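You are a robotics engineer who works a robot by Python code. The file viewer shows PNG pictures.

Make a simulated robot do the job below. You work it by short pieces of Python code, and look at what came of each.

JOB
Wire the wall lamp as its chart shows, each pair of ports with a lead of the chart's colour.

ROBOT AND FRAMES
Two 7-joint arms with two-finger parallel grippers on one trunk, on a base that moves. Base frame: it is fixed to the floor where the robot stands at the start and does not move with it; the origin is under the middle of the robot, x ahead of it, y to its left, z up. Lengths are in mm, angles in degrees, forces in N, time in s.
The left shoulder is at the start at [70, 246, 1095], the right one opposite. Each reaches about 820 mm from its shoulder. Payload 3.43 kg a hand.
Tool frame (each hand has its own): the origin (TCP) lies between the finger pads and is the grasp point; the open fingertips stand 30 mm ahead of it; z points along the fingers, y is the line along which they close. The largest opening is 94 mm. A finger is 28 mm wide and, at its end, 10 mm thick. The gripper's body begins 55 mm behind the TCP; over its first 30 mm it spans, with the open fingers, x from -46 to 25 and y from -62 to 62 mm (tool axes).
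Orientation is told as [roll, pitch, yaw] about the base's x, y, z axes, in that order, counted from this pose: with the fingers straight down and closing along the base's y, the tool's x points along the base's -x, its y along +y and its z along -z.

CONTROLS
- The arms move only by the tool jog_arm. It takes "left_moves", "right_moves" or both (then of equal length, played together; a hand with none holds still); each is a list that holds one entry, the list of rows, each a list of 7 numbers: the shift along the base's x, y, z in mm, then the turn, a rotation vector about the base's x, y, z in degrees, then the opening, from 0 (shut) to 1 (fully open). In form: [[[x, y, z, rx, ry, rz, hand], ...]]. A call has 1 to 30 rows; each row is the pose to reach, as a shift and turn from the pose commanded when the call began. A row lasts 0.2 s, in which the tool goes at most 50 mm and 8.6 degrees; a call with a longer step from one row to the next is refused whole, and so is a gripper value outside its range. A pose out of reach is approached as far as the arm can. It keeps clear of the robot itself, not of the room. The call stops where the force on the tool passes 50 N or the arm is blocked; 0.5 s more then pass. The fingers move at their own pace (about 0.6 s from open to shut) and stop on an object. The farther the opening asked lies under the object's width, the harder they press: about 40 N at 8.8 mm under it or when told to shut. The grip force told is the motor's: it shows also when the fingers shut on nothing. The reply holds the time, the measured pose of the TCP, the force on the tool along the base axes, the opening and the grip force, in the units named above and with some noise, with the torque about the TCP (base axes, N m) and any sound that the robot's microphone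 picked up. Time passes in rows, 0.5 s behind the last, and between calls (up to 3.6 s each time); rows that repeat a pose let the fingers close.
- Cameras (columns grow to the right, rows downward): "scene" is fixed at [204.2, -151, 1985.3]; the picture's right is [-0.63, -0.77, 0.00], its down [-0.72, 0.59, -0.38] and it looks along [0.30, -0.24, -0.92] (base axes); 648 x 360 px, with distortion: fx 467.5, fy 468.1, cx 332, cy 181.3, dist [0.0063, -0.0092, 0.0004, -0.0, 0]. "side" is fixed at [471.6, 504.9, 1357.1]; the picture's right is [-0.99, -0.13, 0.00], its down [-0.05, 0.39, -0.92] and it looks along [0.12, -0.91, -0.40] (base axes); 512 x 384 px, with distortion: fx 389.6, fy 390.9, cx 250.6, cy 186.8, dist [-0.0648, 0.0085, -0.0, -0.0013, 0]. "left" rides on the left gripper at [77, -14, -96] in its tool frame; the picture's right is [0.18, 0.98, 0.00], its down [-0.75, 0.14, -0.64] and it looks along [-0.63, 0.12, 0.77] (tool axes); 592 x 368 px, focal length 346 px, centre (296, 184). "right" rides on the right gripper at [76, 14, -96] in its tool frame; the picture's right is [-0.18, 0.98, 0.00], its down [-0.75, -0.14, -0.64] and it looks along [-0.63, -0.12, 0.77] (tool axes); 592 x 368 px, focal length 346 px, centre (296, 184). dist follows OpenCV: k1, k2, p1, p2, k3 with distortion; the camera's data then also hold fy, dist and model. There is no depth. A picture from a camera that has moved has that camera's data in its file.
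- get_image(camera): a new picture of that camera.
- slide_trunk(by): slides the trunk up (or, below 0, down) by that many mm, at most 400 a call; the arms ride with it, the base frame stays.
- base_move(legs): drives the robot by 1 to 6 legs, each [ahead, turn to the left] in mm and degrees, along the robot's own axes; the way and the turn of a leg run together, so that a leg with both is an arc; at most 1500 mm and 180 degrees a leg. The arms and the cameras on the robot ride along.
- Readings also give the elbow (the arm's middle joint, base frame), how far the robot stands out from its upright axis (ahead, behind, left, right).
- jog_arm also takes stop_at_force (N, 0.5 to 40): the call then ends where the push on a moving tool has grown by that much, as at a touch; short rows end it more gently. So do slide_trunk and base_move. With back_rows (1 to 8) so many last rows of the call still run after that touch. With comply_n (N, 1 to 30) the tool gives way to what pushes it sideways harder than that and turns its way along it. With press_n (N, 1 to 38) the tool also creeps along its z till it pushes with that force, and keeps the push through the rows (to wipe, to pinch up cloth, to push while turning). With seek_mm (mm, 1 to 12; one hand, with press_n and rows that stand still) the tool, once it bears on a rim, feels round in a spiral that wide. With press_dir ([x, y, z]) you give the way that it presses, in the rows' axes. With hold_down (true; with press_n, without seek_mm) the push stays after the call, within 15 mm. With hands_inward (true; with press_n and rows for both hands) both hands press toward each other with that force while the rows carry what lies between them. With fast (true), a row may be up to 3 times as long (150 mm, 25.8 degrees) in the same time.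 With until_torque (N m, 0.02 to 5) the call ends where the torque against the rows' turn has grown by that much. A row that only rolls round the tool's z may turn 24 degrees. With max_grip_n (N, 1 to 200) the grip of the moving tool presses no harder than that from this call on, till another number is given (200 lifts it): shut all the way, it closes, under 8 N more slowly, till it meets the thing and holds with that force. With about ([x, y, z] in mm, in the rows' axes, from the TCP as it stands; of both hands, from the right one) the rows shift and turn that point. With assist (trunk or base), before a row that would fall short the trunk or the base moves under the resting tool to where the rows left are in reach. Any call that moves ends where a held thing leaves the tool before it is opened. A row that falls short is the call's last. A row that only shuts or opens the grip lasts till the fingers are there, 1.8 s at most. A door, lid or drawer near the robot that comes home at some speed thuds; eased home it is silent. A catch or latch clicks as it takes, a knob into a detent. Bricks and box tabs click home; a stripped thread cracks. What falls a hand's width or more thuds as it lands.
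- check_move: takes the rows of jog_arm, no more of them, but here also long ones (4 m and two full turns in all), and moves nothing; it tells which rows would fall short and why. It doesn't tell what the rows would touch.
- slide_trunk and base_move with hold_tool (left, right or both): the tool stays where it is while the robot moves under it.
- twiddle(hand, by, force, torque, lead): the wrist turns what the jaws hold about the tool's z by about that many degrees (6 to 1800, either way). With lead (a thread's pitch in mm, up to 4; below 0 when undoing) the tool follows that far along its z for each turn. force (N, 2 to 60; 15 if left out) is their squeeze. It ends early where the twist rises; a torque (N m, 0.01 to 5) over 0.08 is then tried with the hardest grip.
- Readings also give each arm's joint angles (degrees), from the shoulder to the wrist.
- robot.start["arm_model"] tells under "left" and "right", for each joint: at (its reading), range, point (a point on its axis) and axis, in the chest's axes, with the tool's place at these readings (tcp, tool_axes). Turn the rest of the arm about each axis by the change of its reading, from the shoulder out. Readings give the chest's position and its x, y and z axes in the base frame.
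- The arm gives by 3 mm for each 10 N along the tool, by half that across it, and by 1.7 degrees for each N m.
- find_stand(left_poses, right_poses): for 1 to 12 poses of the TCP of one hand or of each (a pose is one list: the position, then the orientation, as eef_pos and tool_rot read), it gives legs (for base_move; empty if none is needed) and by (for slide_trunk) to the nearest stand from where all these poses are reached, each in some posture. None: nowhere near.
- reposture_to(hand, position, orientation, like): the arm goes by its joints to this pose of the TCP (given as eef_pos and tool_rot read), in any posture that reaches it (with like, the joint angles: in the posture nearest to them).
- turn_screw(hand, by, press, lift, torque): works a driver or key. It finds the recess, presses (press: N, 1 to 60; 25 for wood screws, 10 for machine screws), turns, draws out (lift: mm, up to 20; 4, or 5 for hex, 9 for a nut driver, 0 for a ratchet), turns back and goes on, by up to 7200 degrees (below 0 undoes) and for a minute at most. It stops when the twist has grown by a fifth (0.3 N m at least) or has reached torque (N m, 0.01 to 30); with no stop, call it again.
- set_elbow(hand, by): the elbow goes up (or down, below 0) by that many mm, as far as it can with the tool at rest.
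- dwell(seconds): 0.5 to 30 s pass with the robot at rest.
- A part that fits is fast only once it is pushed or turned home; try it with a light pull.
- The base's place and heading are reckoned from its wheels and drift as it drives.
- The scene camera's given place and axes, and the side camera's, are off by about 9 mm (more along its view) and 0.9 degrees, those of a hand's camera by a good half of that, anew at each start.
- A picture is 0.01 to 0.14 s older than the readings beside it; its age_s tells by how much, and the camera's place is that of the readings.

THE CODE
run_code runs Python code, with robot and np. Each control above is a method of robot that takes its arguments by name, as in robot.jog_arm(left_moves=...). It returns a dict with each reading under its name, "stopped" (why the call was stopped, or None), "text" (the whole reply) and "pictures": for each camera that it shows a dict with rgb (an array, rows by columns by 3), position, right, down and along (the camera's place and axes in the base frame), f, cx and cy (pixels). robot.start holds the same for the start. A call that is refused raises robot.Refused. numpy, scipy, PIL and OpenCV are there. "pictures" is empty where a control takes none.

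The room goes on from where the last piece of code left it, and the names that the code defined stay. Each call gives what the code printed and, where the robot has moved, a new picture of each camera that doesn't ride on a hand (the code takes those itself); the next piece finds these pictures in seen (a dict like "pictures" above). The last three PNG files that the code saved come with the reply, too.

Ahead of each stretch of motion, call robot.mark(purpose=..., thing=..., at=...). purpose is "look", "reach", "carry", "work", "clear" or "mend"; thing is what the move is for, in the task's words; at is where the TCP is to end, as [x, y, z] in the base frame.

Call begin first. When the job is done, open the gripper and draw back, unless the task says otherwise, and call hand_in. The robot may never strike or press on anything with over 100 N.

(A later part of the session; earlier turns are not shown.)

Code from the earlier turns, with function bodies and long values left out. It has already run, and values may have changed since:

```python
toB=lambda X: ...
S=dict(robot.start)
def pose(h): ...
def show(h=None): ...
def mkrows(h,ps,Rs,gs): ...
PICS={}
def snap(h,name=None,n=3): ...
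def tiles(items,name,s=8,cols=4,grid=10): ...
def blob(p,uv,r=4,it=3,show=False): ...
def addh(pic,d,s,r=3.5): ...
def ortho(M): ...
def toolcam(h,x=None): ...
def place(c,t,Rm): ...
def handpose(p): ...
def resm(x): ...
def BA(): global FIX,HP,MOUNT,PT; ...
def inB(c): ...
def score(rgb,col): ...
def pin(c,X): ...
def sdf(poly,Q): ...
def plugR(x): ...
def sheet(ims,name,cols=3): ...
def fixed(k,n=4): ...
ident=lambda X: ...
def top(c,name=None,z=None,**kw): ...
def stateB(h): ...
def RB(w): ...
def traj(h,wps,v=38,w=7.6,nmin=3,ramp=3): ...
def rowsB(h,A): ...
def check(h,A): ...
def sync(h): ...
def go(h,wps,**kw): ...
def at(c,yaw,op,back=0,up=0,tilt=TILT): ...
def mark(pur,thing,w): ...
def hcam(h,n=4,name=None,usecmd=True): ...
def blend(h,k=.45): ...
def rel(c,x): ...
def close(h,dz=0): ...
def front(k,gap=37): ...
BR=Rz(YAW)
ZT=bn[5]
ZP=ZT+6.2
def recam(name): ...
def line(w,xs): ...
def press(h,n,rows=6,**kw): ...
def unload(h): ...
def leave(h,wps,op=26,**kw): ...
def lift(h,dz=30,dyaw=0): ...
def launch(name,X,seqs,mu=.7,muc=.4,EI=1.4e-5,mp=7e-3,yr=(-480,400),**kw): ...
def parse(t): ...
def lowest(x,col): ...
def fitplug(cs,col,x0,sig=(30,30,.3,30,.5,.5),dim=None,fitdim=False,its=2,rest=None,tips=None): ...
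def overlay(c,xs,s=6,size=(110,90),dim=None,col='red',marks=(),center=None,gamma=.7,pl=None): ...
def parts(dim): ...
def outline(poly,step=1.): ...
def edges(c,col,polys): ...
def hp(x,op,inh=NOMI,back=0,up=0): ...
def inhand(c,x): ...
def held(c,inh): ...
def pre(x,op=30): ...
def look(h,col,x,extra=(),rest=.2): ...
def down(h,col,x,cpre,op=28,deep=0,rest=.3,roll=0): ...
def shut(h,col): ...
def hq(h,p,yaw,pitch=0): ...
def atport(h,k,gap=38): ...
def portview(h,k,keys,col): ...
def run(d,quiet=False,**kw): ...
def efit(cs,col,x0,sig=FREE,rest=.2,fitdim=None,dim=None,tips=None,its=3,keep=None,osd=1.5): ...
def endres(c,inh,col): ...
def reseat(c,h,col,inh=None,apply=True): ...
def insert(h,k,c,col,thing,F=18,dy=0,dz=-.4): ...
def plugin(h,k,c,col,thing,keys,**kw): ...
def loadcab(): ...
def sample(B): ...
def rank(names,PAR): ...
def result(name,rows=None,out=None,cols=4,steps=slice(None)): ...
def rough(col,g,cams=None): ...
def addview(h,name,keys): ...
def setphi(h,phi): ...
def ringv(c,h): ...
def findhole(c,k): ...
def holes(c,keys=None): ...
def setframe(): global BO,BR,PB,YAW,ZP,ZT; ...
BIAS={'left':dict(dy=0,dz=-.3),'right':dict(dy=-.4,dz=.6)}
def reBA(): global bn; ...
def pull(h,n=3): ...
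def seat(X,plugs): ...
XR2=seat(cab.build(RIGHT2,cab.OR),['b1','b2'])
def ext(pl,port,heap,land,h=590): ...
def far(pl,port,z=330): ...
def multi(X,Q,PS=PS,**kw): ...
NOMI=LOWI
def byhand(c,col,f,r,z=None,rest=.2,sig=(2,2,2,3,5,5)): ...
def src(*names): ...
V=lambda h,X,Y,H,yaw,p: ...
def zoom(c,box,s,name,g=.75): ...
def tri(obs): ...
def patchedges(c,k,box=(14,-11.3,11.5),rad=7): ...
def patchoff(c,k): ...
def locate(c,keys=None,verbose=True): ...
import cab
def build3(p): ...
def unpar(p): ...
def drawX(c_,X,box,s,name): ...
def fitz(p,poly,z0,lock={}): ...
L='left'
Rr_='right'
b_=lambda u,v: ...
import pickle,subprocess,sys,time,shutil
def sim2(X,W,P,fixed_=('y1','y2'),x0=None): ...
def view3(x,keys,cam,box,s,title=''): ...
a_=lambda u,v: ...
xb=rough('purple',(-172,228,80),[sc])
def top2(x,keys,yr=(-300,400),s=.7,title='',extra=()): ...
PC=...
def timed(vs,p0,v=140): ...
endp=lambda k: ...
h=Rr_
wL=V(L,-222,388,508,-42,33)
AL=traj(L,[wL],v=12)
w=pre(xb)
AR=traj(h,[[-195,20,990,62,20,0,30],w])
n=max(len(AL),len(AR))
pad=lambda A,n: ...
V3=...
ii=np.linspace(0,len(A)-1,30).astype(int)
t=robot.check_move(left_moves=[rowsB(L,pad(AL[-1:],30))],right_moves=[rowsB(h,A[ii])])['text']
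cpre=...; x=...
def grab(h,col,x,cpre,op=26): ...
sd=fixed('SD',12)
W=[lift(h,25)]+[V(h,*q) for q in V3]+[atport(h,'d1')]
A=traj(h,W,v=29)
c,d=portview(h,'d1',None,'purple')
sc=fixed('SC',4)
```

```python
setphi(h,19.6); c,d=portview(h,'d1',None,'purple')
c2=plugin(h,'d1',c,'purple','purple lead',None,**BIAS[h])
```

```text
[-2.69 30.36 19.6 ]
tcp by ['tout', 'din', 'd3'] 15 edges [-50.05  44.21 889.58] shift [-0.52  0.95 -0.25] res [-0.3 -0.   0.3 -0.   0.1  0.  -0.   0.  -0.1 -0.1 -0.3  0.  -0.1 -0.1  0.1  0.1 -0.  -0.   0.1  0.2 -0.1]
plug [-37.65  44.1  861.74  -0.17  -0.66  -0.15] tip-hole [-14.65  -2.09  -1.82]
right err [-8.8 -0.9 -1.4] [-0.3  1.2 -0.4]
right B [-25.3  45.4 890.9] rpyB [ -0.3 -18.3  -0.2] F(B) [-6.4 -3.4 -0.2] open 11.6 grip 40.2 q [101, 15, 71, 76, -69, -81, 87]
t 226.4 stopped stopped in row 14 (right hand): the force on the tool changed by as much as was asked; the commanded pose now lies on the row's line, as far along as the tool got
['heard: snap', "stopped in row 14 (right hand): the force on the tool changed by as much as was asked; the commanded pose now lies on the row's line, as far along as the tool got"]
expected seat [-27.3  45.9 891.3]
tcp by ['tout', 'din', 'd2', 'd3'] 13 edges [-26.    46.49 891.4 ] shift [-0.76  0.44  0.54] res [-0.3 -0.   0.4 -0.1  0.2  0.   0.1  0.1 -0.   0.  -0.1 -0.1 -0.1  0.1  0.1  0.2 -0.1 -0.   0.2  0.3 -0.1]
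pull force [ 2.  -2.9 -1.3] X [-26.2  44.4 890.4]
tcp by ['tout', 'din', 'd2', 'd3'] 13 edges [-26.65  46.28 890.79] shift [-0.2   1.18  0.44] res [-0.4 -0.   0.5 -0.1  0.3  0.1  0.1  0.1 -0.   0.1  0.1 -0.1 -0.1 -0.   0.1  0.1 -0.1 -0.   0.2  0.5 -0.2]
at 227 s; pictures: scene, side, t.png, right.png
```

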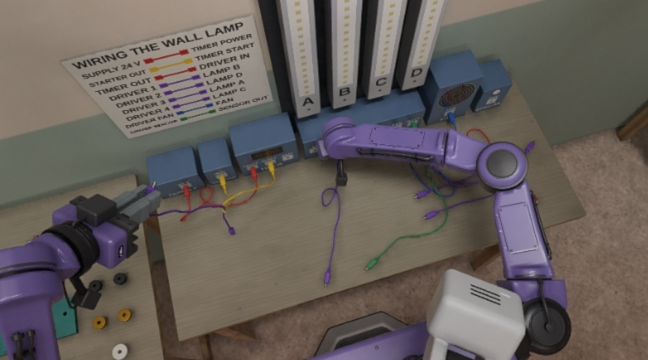

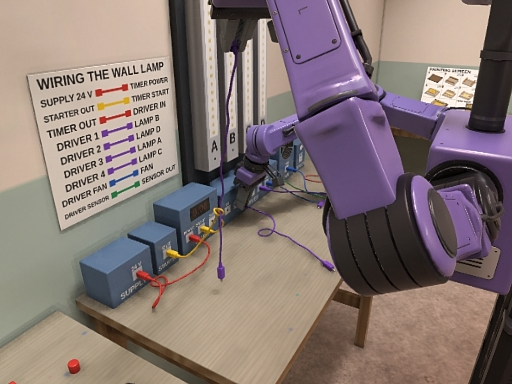

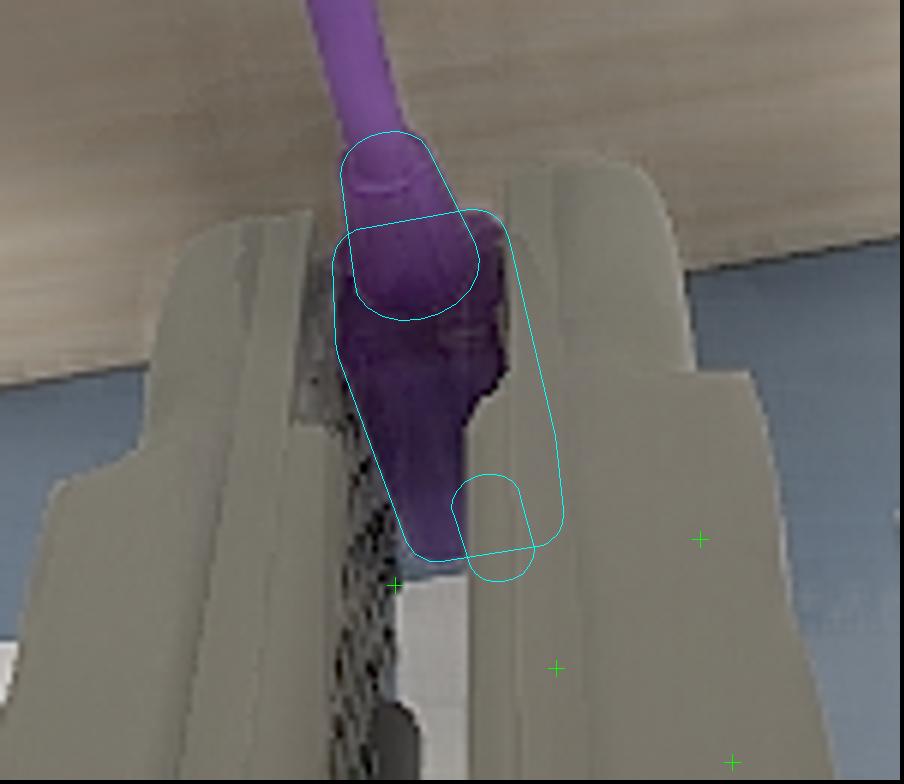

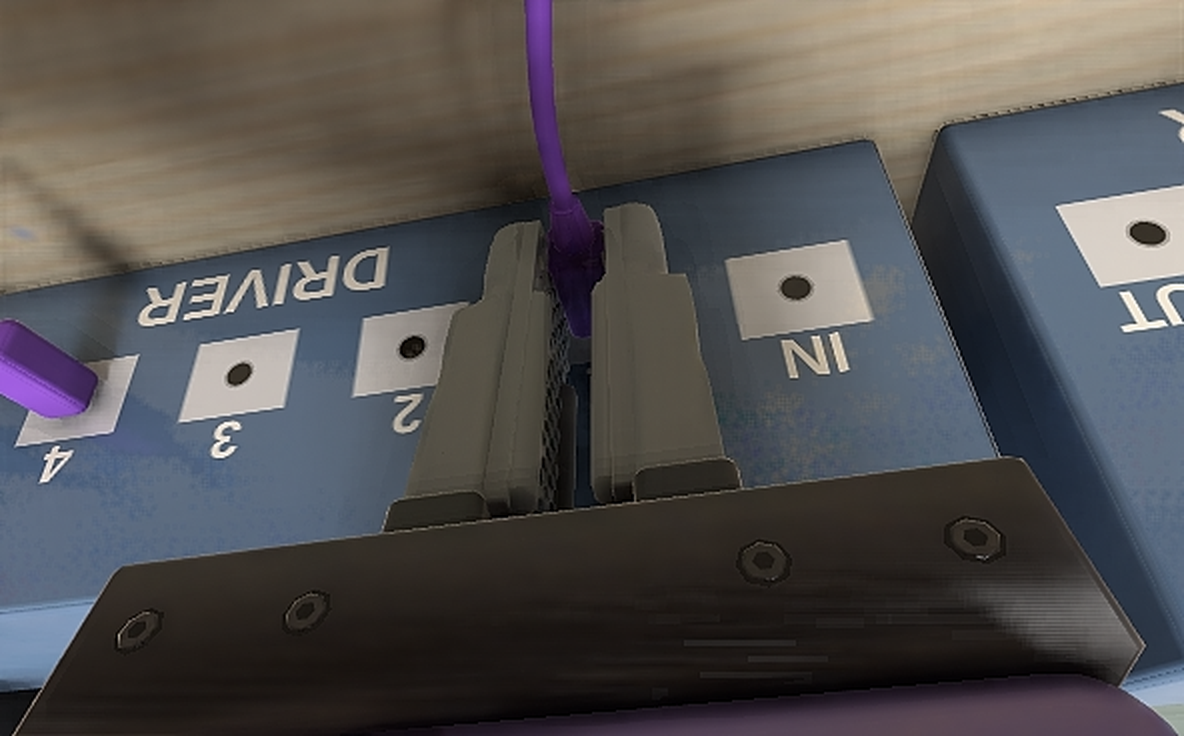

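```python
def fromPICS(name):
    p=PICS[name]; t,Rm=handpose(p); cc=inB(place(toolcam(p['hand']),t,Rm)); cc.update(rgb=p['rgb'],tcp=toB(t),R=BR.T@Rm); return cc
c7=fromPICS('R7'); zoom(c7,(130,0,330,135),8,'z.png',g=.7)
top(sd,'top.png',xr=(-330,-20),yr=(-520,-100),s=3.5,grid=50) if False else None
print(list(PICS)); print({k:v.shape for k,v in XR2.items()})
sheet([top2([XR2[k] for k in XR2],list(XR2),yr=(-540,-50),s=2.2)],'s.png')
```

```text
['R1', 'R2', 'L2', 'L0', 'R0', 'SC', 'SD', 'L3', 'L4', 'L5', 'L6', 'R3', 'R4', 'R5', 'R6', 'R7']
{'b': (50, 3), 'r': (50, 3), 'P3': (50, 3), 'P4': (50, 3)}
at 227 s; pictures: z.png, s.png
```

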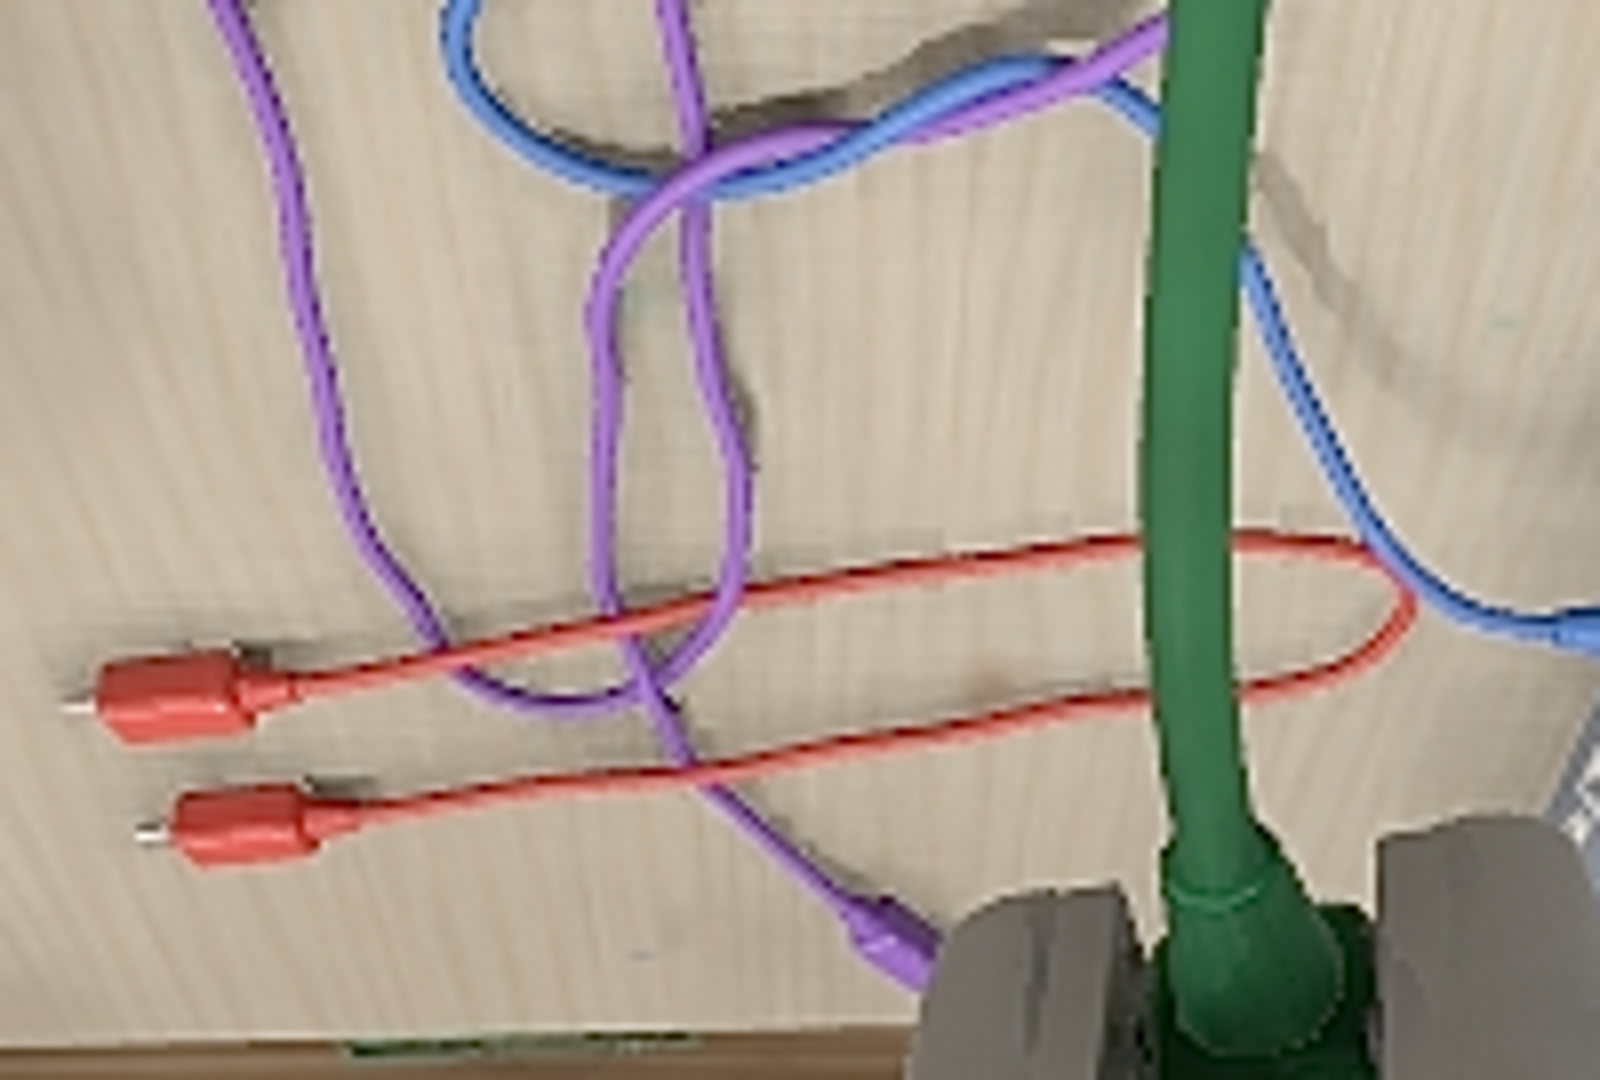

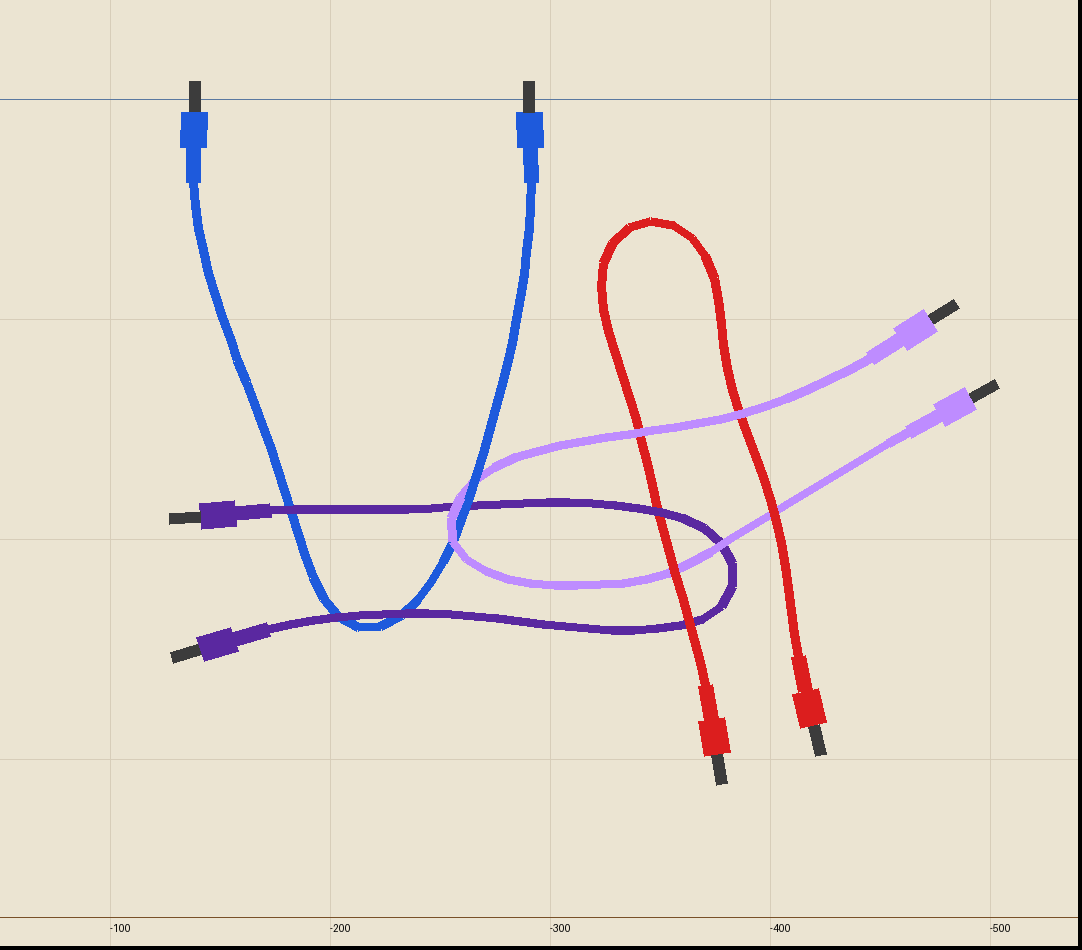

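```python
Bp=[(-14,-137.7,45),(-38,-137.7,45),(-80,-140,37),(-130,-147,20),(-165,-162,7),(-190,-180,2),(-209,-199,2),(-213,-220,2),(-200,-234,4),(-182,-236,8),(-165,-228,14),(-150,-216,21),(-133,-206,21),(-115,-208,19),(-98,-226,23),(-82,-256,32),(-62,-283,41),(-38,-290.8,45),(-14,-290.8,45)]
P4p=[(-14,-91.8,45),(-38,-91.8,45),(-62,-103,46),(-88,-135,43),(-106,-172,34),(-122,-201,27),(-136,-215,21),(-152,-219,13),(-168,-222,14),(-182,-232,14),(-192,-250,9),(-198,-280,3),(-202,-317,2),(-201,-349,3),(-196,-374,7),(-190,-402,3),(-172,-436,3),(-155,-461,6),(-143,-482,6.3)]
P3p=[(-187.5,-146,6.3),(-186,-170,7),(-184,-190,6),(-183,-215,2),(-182,-236,2),(-180,-267,2),(-175,-311,4),(-180,-342,8),(-190,-367,3),(-208,-382,2),(-227,-374,2),(-238,-352,2),(-244,-320,2),(-241,-236,2),(-244,-186,3),(-246,-171,6),(-247.5,-147,6.3)]
Rp=[(-281,-372,6.3),(-258,-365,7),(-232,-357,7.5),(-203,-348,8),(-180,-341,2),(-130,-330,2),(-80,-326,2),(-56,-333,2),(-47,-349,2),(-56,-367,2),(-86,-378,2),(-142,-386,3),(-190,-401,8),(-230,-409,6),(-255,-414,6.3),(-278,-419,6.3)]
Gp=[(-14,-184,45),(-38,-184,45),(-80,-180,45),(-130,-177,37),(-190,-183,20),(-240,-191,9),(-275,-175,2),(-291,-135,2),(-288,-95,2),(-283,-50,2),(-303,-2,2),(-313,20,6),(-322,42,6.3)]
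XR={'b':build3(Bp),'P4':build3(P4p),'P3':build3(P3p),'r':build3(Rp),'g':build3(Gp)}
for a,b in[('b','P4'),('b','P3'),('P3','P4'),('r','P3'),('r','P4'),('g','P4'),('g','P3'),('g','b')]:
    zi=lambda X,i:np.interp(i,np.arange(len(X)),X[:,2]); print(a,b,[round(zi(XR[a],i)-zi(XR[b],j),1) for i,j in cab.xings(XR[a],XR[b])])
FX=['b1','b2','P4a','g1']
opts={'r4 up':('r4',(-278,-419,6),[(-278,-419,32,-170,0),(-230,-430,170,-130,10),(-170,-420,380,-70,25),(-150,-400,600,-30,35),(-190,-300,620,0,35)]),
'r4 right':('r4',(-278,-419,6),[(-278,-419,32,-170,0),(-220,-460,150,-130,10),(-120,-500,340,-70,25),(-100,-500,570,-30,35),(-170,-350,620,0,35)]),
'r3 up':('r3',(-281,-372,6),[(-281,-372,32,-165,0),(-260,-365,170,-130,10),(-220,-350,380,-70,25),(-200,-340,620,-30,35),(-210,-250,620,0,35)]),
'r3 front':('r3',(-281,-372,6),[(-281,-372,32,-165,0),(-340,-385,140,-130,10),(-380,-390,350,-70,25),(-360,-380,590,-30,35),(-280,-280,620,0,35)])}
P3_=[PC[i] for i in(0,2,6)]
o4=sim2(XR,[{pl:timed(vs,p0,170)} for pl,p0,vs in opts.values() for p in P3_],[p for _ in opts for p in P3_],fixed_=FX)
sheet([top2(o['x'][-1],list(XR),yr=(-560,100),s=.8,title=list(opts)[i//3]+' T'+str(o['T'].max(0).round(1))) for i,o in enumerate(o4)],'s.png',3)
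```

```text
len 455
len 463
len 454
len 454
len 454
b P4 [np.float64(-8.2), np.float64(-5.6), np.float64(5.3), np.float64(-4.7)]
b P3 [np.float64(-4.4), np.float64(5.7)]
P3 P4 [np.float64(-11.3), np.float64(-4.6)]
r P3 [np.float64(5.7), np.float64(-5.4)]
r P4 [np.float64(4.1), np.float64(4.3)]
g P4 [np.float64(8.3)]
g P3 [np.float64(14.7), np.float64(5.0)]
g b [np.float64(16.6)]
32
at 227 s; pictures: s.png
```

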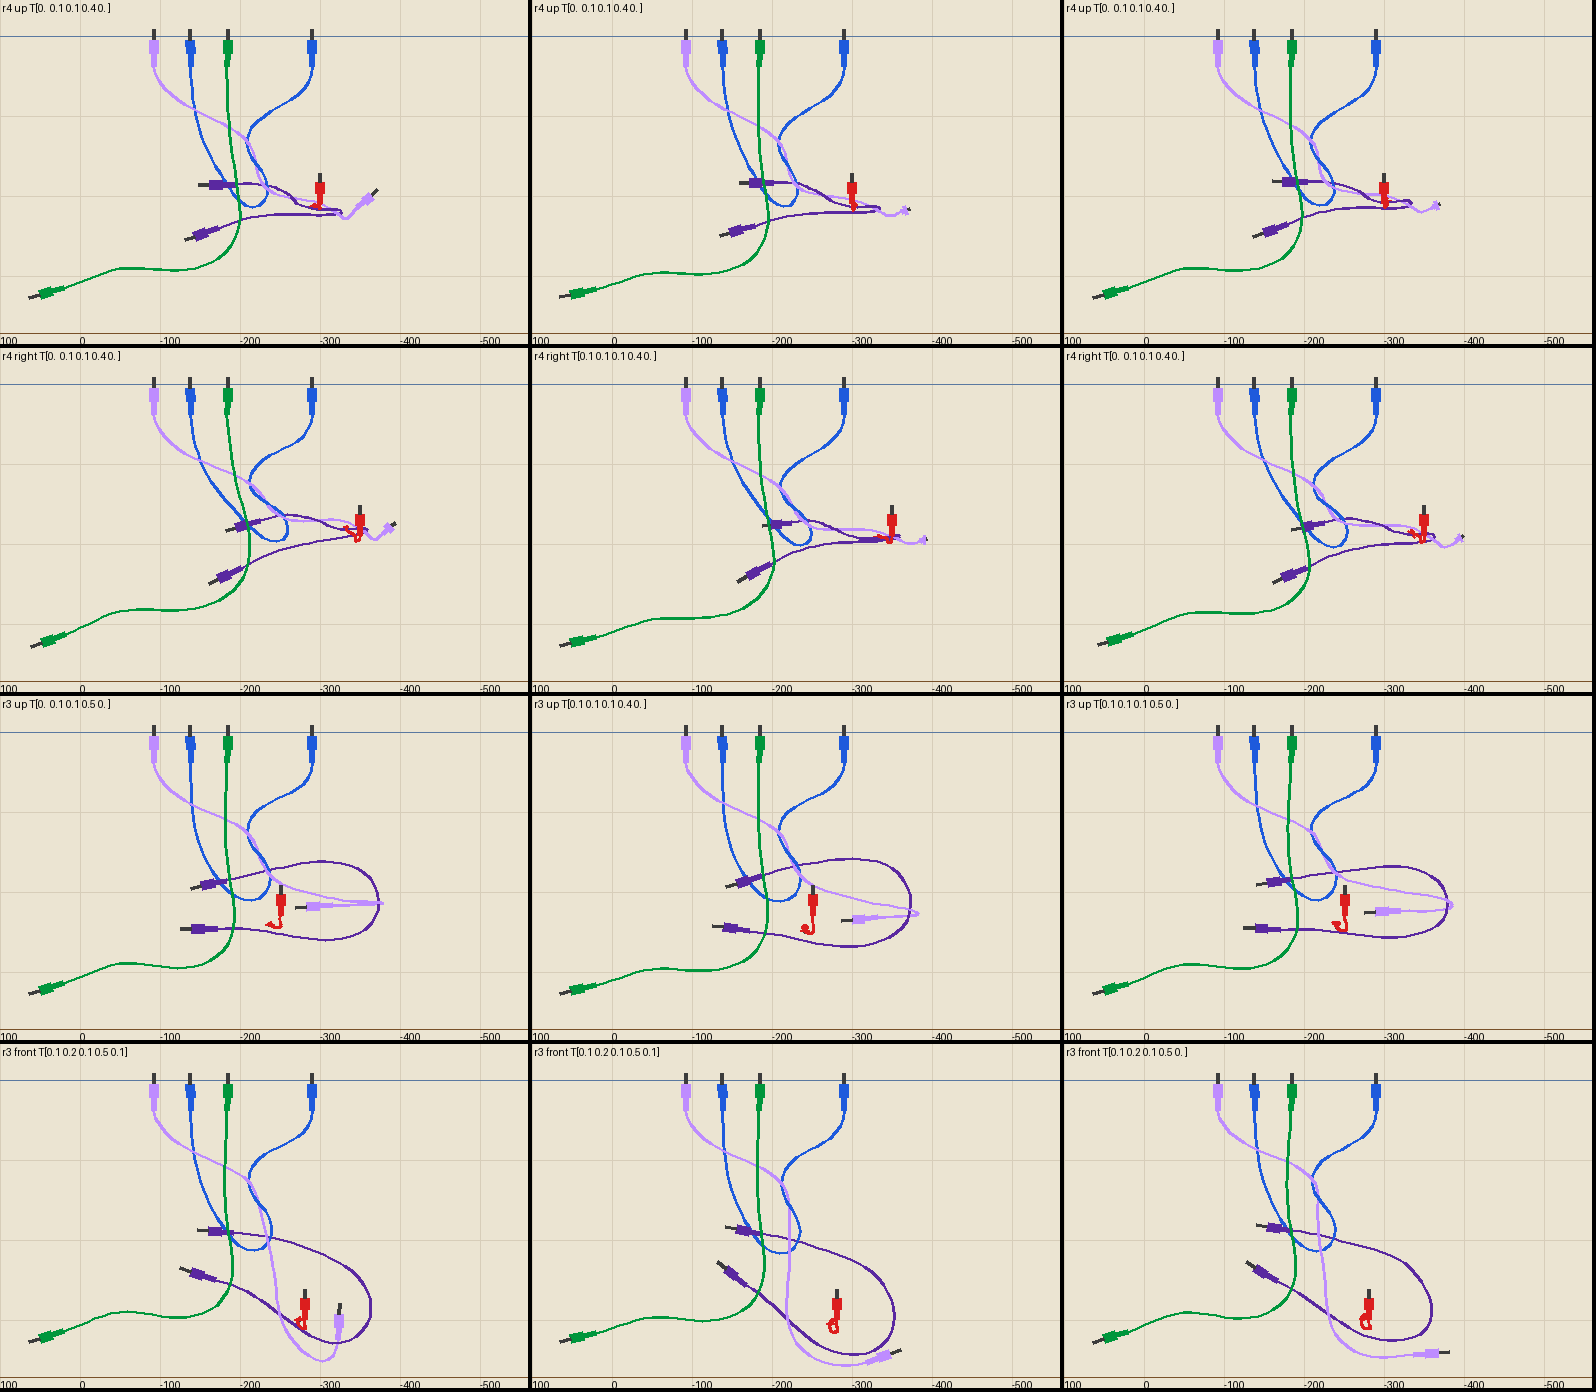

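```python
s0=[(-281,-372,32,-165,0)]
opts={'A':s0+[(-250,-390,170,-130,10),(-200,-420,380,-70,25),(-185,-430,620,-30,35)],
'B':s0+[(-235,-365,170,-130,10),(-150,-365,380,-70,25),(-120,-370,620,-30,35)],
'C':s0+[(-270,-420,160,-130,10),(-250,-490,360,-70,25),(-240,-520,600,-30,35)],
'D':s0+[(-280,-380,170,-130,10),(-270,-385,380,-70,25),(-260,-385,620,-30,35)]}
o4=sim2(XR,[{'r3':timed(vs+[vs[-1]],(-281,-372,6),140)} for vs in opts.values() for p in P3_],[p for _ in opts for p in P3_],fixed_=FX)
for i,o in enumerate(o4):
    hz=o['x'][:,2,:,2].max(1); k=hz.argmax(); print(list(opts)[i//3],'P3 top',round(hz.max()),'at hand height',round(o['x'][k,3,1,2]),'P4b top',round(o['x'][:,1,-2,2].max()),'end P3 top',round(hz[-1]))
sheet([top2(o['x'][-1],list(XR),yr=(-560,100),s=.8,title=list(opts)[i//3]+' T'+str(o['T'].max(0).round(1))) for i,o in enumerate(o4)],'s.png',3)
```

```text
26 
A P3 top 175 at hand height 553 P4b top 34 end P3 top 14
A P3 top 121 at hand height 453 P4b top 11 end P3 top 13
A P3 top 175 at hand height 545 P4b top 34 end P3 top 9
B P3 top 187 at hand height 562 P4b top 37 end P3 top 13
B P3 top 235 at hand height 619 P4b top 102 end P3 top 157
B P3 top 235 at hand height 622 P4b top 97 end P3 top 16
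C P3 top 145 at hand height 483 P4b top 14 end P3 top 15
C P3 top 147 at hand height 465 P4b top 14 end P3 top 12
C P3 top 191 at hand height 536 P4b top 32 end P3 top 9
D P3 top 148 at hand height 516 P4b top 20 end P3 top 26
D P3 top 154 at hand height 516 P4b top 24 end P3 top 24
D P3 top 162 at hand height 534 P4b top 41 end P3 top 32
at 227 s; pictures: s.png
```

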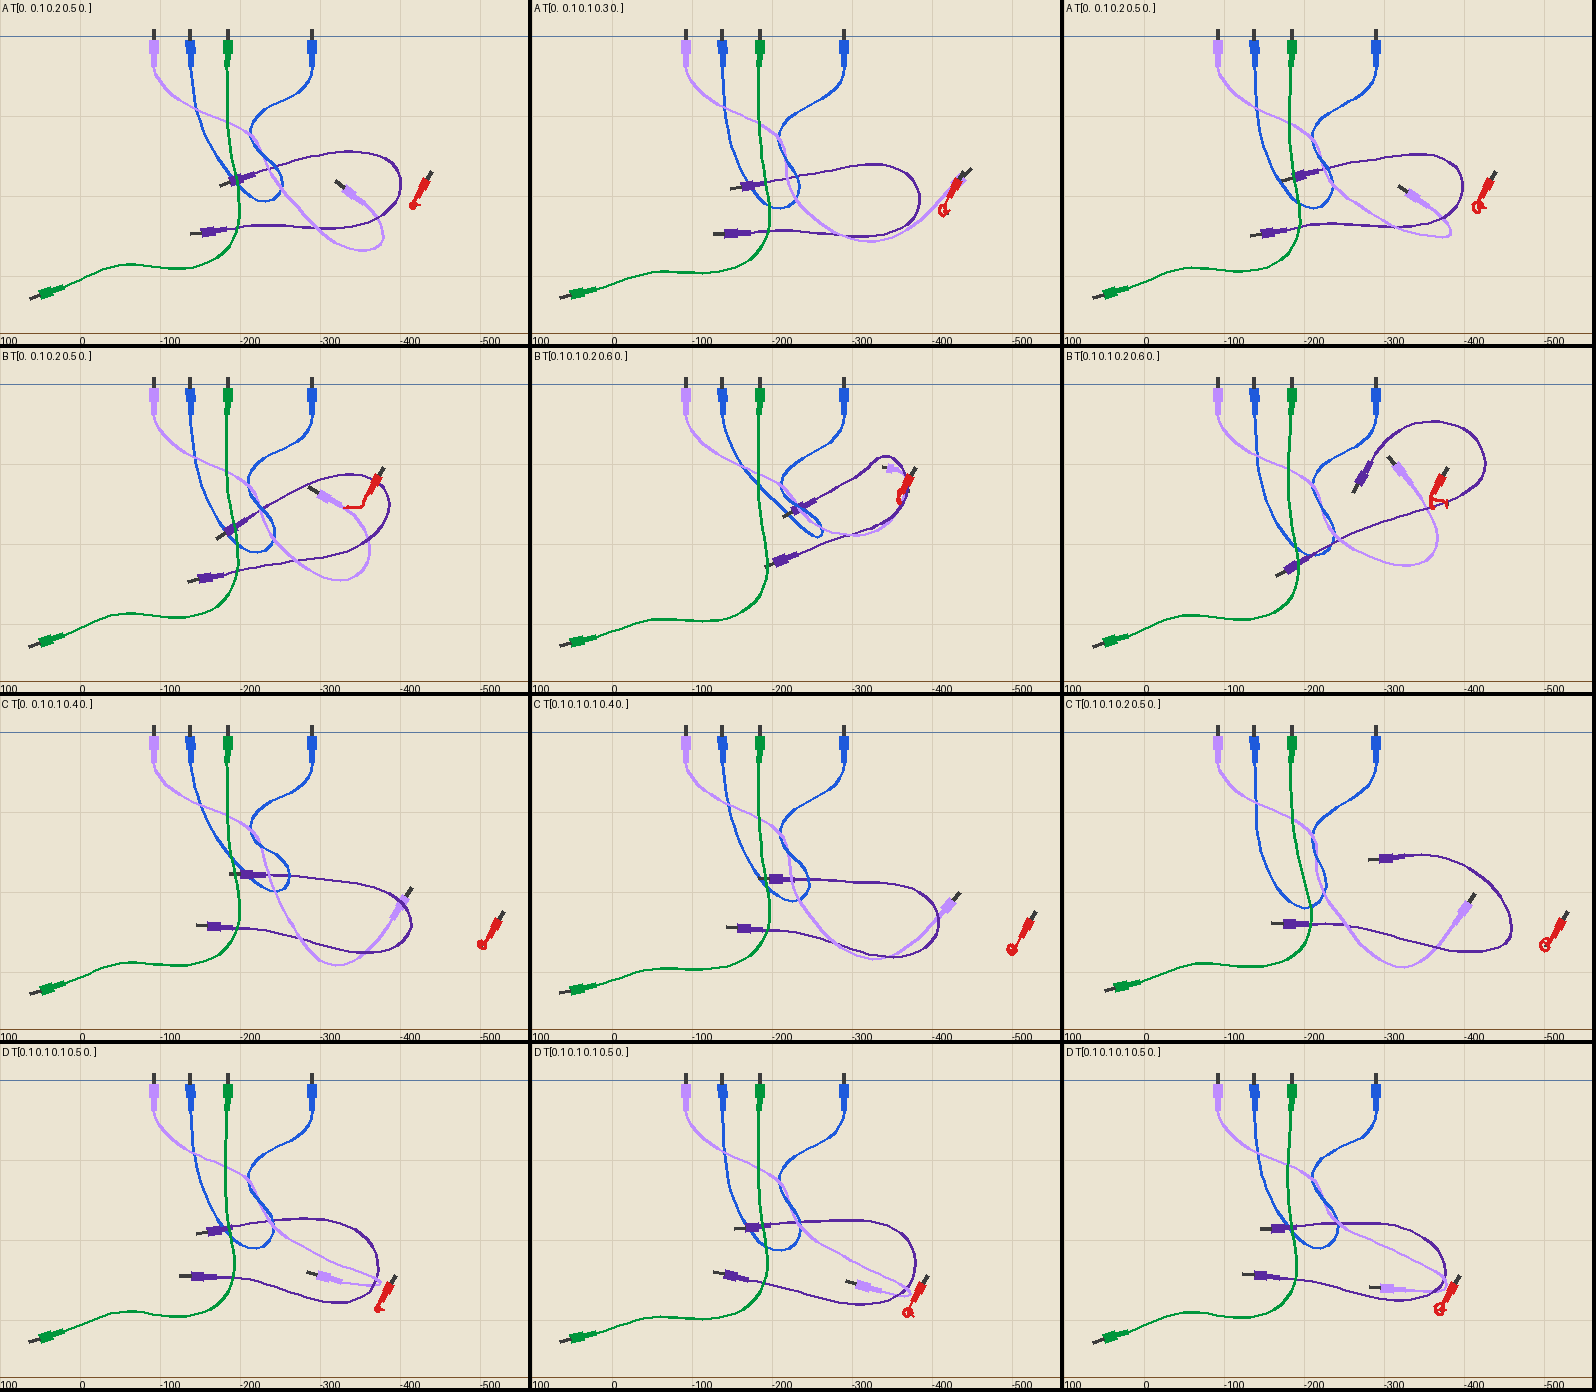

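```python
xr3=np.array([-281,-372,ZP,-166,0,0.])
for yw,mid in((-166,-70),(194,90)):
    x_=xr3.copy(); x_[3]=yw; w=pre(x_); sg=np.sign(yw)
    A=leave(h,[[-190,-170,1000,mid,18,0,30],w]); print(yw,len(A)); check(h,A)
    W=[[-72,46,936,0,20,0,26],[-190,-170,1000,mid,18,0,30],w,hp(x_,0),V(h,-262,-368,170,sg*125,5),V(h,-230,-358,380,sg*65,20),V(h,-215,-350,600,sg*20,35)]
    check(h,traj(h,W))
```

```text
-166 27
27 every row is in reach
30 right hand would fall short: row 23, 24, 25, 26, 27, 28, 29, 30 (row 23: the arm would meet the robot's body; short by 24.0 mm and 8.0 degrees; another posture of the arm reaches the last pose; with assist the robot looks for a place from which the rows are in reach)
194 31
30 right hand would fall short: row 28, 29, 30 (row 28: joint 7 at its end (1 is at the shoulder); short by 3.0 mm and 90.0 degrees; another posture of the arm reaches the last pose; with assist the robot looks for a place from which the rows are in reach)
30 right hand would fall short: row 16, 17, 18 (row 16: joint 7 at its end (1 is at the shoulder); short by 10.0 mm and 74.0 degrees; another posture of the arm reaches the last pose; with assist the robot looks for a place from which the rows are in reach)
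at 227 s; pictures: scene, side
```

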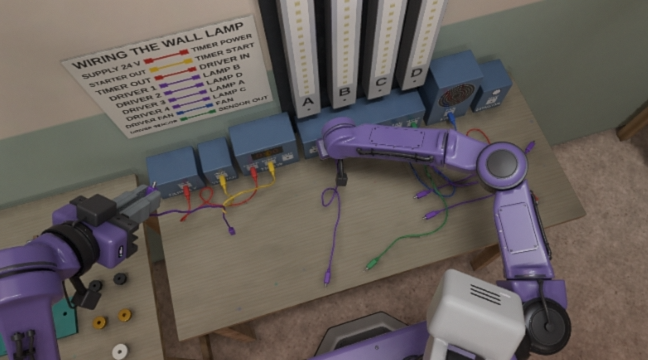

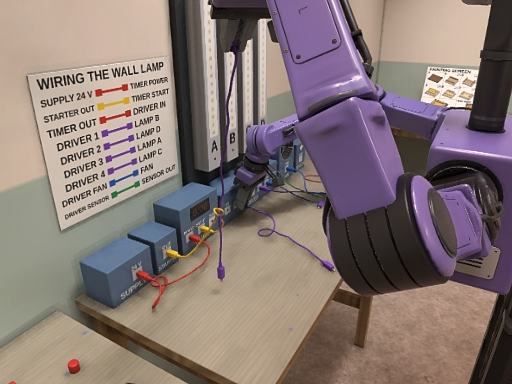

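```python
w=pre(xr3)
for ys,ps in[((-100,-40,-10),(-5,15,35)),((-90,-30,0),(-5,20,38)),((-110,-50,-15),(-10,10,33))]:
    W=[[-72,46,936,0,20,0,26],[-190,-170,1000,-70,18,0,30],w,hp(xr3,0),V(h,-262,-368,170,ys[0],ps[0]),V(h,-230,-358,380,ys[1],ps[1]),V(h,-215,-350,600,ys[2],ps[2])]
    check(h,traj(h,W))
```

```text
30 right hand would fall short: row 23, 24, 25, 26, 27, 28, 29, 30 (row 23: the arm would meet the robot's body; short by 12.0 mm and 4.0 degrees; another posture of the arm reaches the last pose; with assist the robot looks for a place from which the rows are in reach)
30 right hand would fall short: row 23, 24, 25, 26, 27, 28, 29, 30 (row 23: the arm would meet the robot's body; short by 30.0 mm and 11.0 degrees; another posture of the arm reaches the last pose; with assist the robot looks for a place from which the rows are in reach)
30 right hand would fall short: row 23, 24, 25, 26, 27, 28, 29, 30 (row 23: the arm would meet the robot's body; short by 14.0 mm and 5.0 degrees; another posture of the arm reaches the last pose; with assist the robot looks for a place from which the rows are in reach)
at 227 s; pictures: scene, side
```

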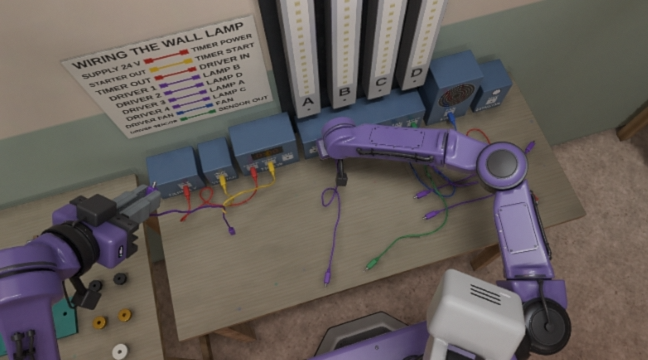

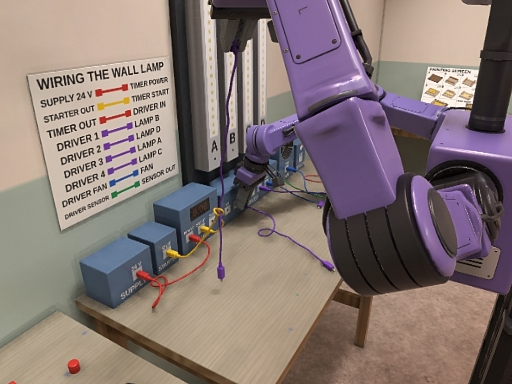

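```python
import re
def chk(h,W,n=30,other=None):
    A=traj(h,W); A=A if len(A)<=n else A[np.linspace(0,len(A)-1,n).astype(int)]
    t=robot.check_move(**{h+'_moves':[rowsB(h,A)]})['text']; m=re.search(r'row (\d+):',t)
    print(t if not m else (re.search(r'short: (row [\d, ]+)',t).group(1)[:40],t[t.index('(row'):][:95],A[int(m.group(1))-1].round(0)))
    return not m
head=[[-72,46,936,0,20,0,26],[-190,-170,1000,-70,18,0,30],w,hp(xr3,0)]
for vs in [[(-262,-368,170,-100,-5),(-230,-358,380,-40,15),(-215,-350,600,-10,35)],
           [(-262,-368,170,-120,-5),(-230,-358,380,-80,10),(-215,-350,600,-50,35)],
           [(-262,-368,170,-120,5),(-230,-358,380,-80,30),(-215,-350,600,-60,55)],
           [(-255,-368,170,-100,-10),(-210,-358,380,-40,0),(-195,-350,600,-10,15)],
           [(-262,-368,170,-130,-10),(-230,-358,380,-95,0),(-215,-350,600,-70,20)]]:
    chk(h,head+[V(h,*q) for q in vs])
```

```text
('row 23, 24, 25, 26, 27, 28, 29, 30 ', "(row 23: the arm would meet the robot's body; short by 12.0 mm and 4.0 degrees; another posture", array([-256., -354., 1069.,  -82.,   17.,    0.,    0.]))
('row 24, 25, 26, 27, 28, 29, 30 ', "(row 24: the arm would meet the robot's body; short by 6.0 mm and 1.0 degrees; another posture ", array([-244., -351., 1110., -100.,   19.,    0.,    0.]))
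('row 24, 25, 26, 27, 28, 29, 30 ', "(row 24: the arm would meet the robot's body; short by 26.0 mm and 7.0 degrees; another posture", array([-244., -344., 1109.,  -99.,   34.,    0.,    0.]))
('row 24, 25, 26, 27, 28, 29, 30 ', "(row 24: the arm would meet the robot's body; short by 5.0 mm and 1.0 degrees; another posture ", array([-236., -355., 1111.,  -69.,   13.,    0.,    0.]))
('row 26, 27, 28, 29, 30 ', "(row 26: the arm would meet the robot's body; short by 32.0 mm and 5.0 degrees; another posture", array([-229., -345., 1228.,  -95.,   20.,    0.,    0.]))
at 227 s; pictures: scene, side
```

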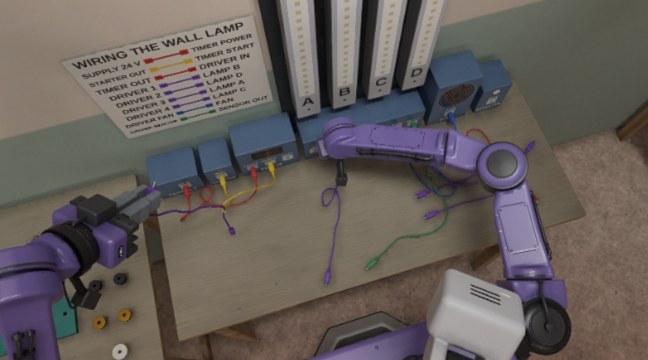

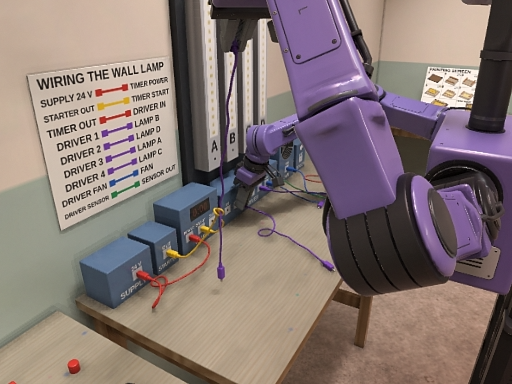

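```python
def okp(h,W,n=30):
    A=traj(h,W); A=A if len(A)<=n else A[np.linspace(0,len(A)-1,n).astype(int)]
    t=robot.check_move(**{h+'_moves':[rowsB(h,A)]})['text']; m=re.search(r'row (\d+):',t)
    return 'ok' if not m else 'z%d%s'%(A[int(m.group(1))-1][2]-ZT,'b' if 'body' in t else 'j')
t0=time.time()
for xy in [((-262,-368),(-230,-358),(-215,-350)),((-240,-360),(-190,-340),(-175,-320)),((-250,-340),(-210,-290),(-200,-240)),((-255,-395),(-215,-430),(-200,-440))]:
    out=[]
    for ys,ps in [((-70,-10,0),(0,25,40)),((-70,0,10),(15,40,50)),((-100,-45,-30),(10,35,50)),((-60,10,30),(0,15,30)),((-130,-100,-70),(-15,-15,0))]:
        out.append(okp(h,head+[V(h,*p,H,y,q) for p,H,y,q in zip(xy,(170,380,600),ys,ps)]))
    print(xy,out)
print(time.time()-t0, S['trunk travel left (down, up)'],S['chest position'])
```

```text
((-262, -368), (-230, -358), (-215, -350)) ['z232b', 'z179b', 'z218b', 'z208b', 'z627j']
((-240, -360), (-190, -340), (-175, -320)) ['z232b', 'z210b', 'z238b', 'z208b', 'z595j']
((-250, -340), (-210, -290), (-200, -240)) ['z199b', 'z180b', 'z220b', 'z209b', 'z597j']
((-255, -395), (-215, -430), (-200, -440)) ['z268b', 'z210b', 'z280b', 'ok', 'z595j']
15.292021989822388 [-675.0, 165.0] [82.0, -219.7, 1096.1]
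at 227 s; pictures: scene, side
```

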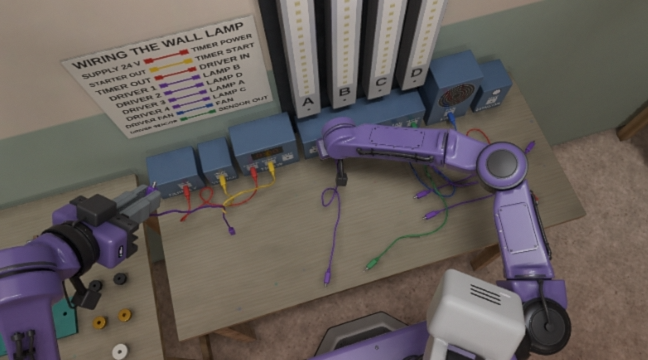

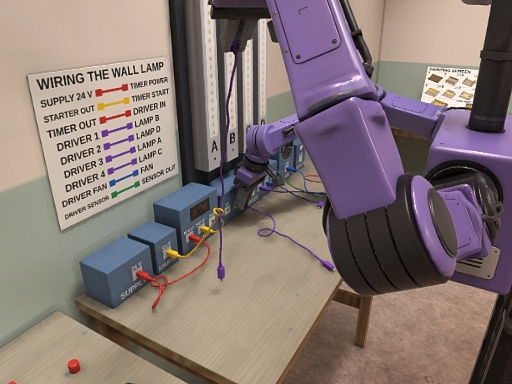

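```python
xy=((-258,-370),(-225,-365),(-205,-355))
for ys,ps in [((-130,-100,-60),(-15,-15,20)),((-130,-90,-40),(-15,-10,30)),((-120,-70,-20),(-18,-8,30)),((-110,-50,0),(-18,-5,28)),((-90,-20,10),(-18,0,28))]:
    W=head+[V(h,*p,H,y,q) for p,H,y,q in zip(xy,(170,380,600),ys,ps)]
    tail=[V(h,-205,-200,600,-15,33),V(h,-195,-50,520,0,30),V(h,-150,60,380,0,15),V(h,-90,150,180,0,3),atport(h,'tout')]
    print(ys,ps,okp(h,W),okp(h,W+tail))
```

```text
(-130, -100, -60) (-15, -15, 20) ok z621b
(-130, -90, -40) (-15, -10, 30) z549b z542b
(-120, -70, -20) (-18, -8, 30) z485b z489b
(-110, -50, 0) (-18, -5, 28) z361b z378b
(-90, -20, 10) (-18, 0, 28) z329b z373b
at 227 s; pictures: scene, side
```

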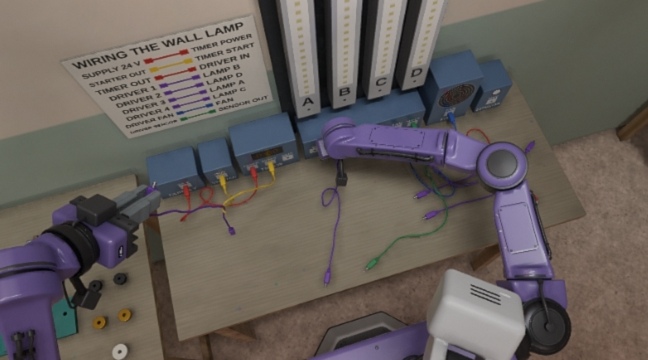

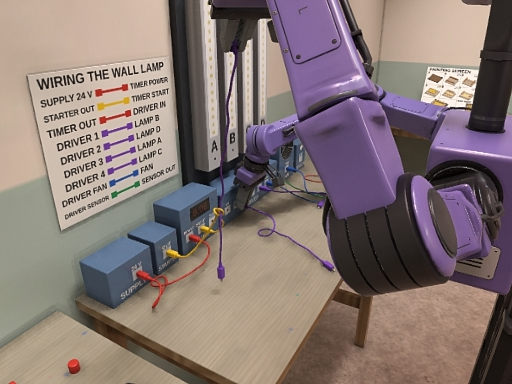

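```python
unload(h); A=leave(h,[[-190,-170,1000,-70,18,0,30],w]); mark('reach','red lead',w); r=run({h:A}); blend(h)
print(toB(S['right_elbow']).round())
cpre,x=look(h,'red',xr3)
```

```text
right err [-1.1  1.8  0.5] [-0.1 -0.   0.2]
right B [-260.3 -364.7  907.6] rpyB [   0.1  -20.  -165.8] F(B) [-0.2  0.  -0.6] open 28.9 grip 0.1 q [152, 15, -22, 110, 0, -66, 170]
t 234.6 stopped None
[-411. -253. 1328.]
plug [-286.12 -371.64  825.57 -163.79   -4.18   -1.57] rms 0.25 sd [0.36 0.07 0.44 0.37 1.59 1.65] n [116, 21]
at 235 s; pictures: scene, side, right.png, t.png
```

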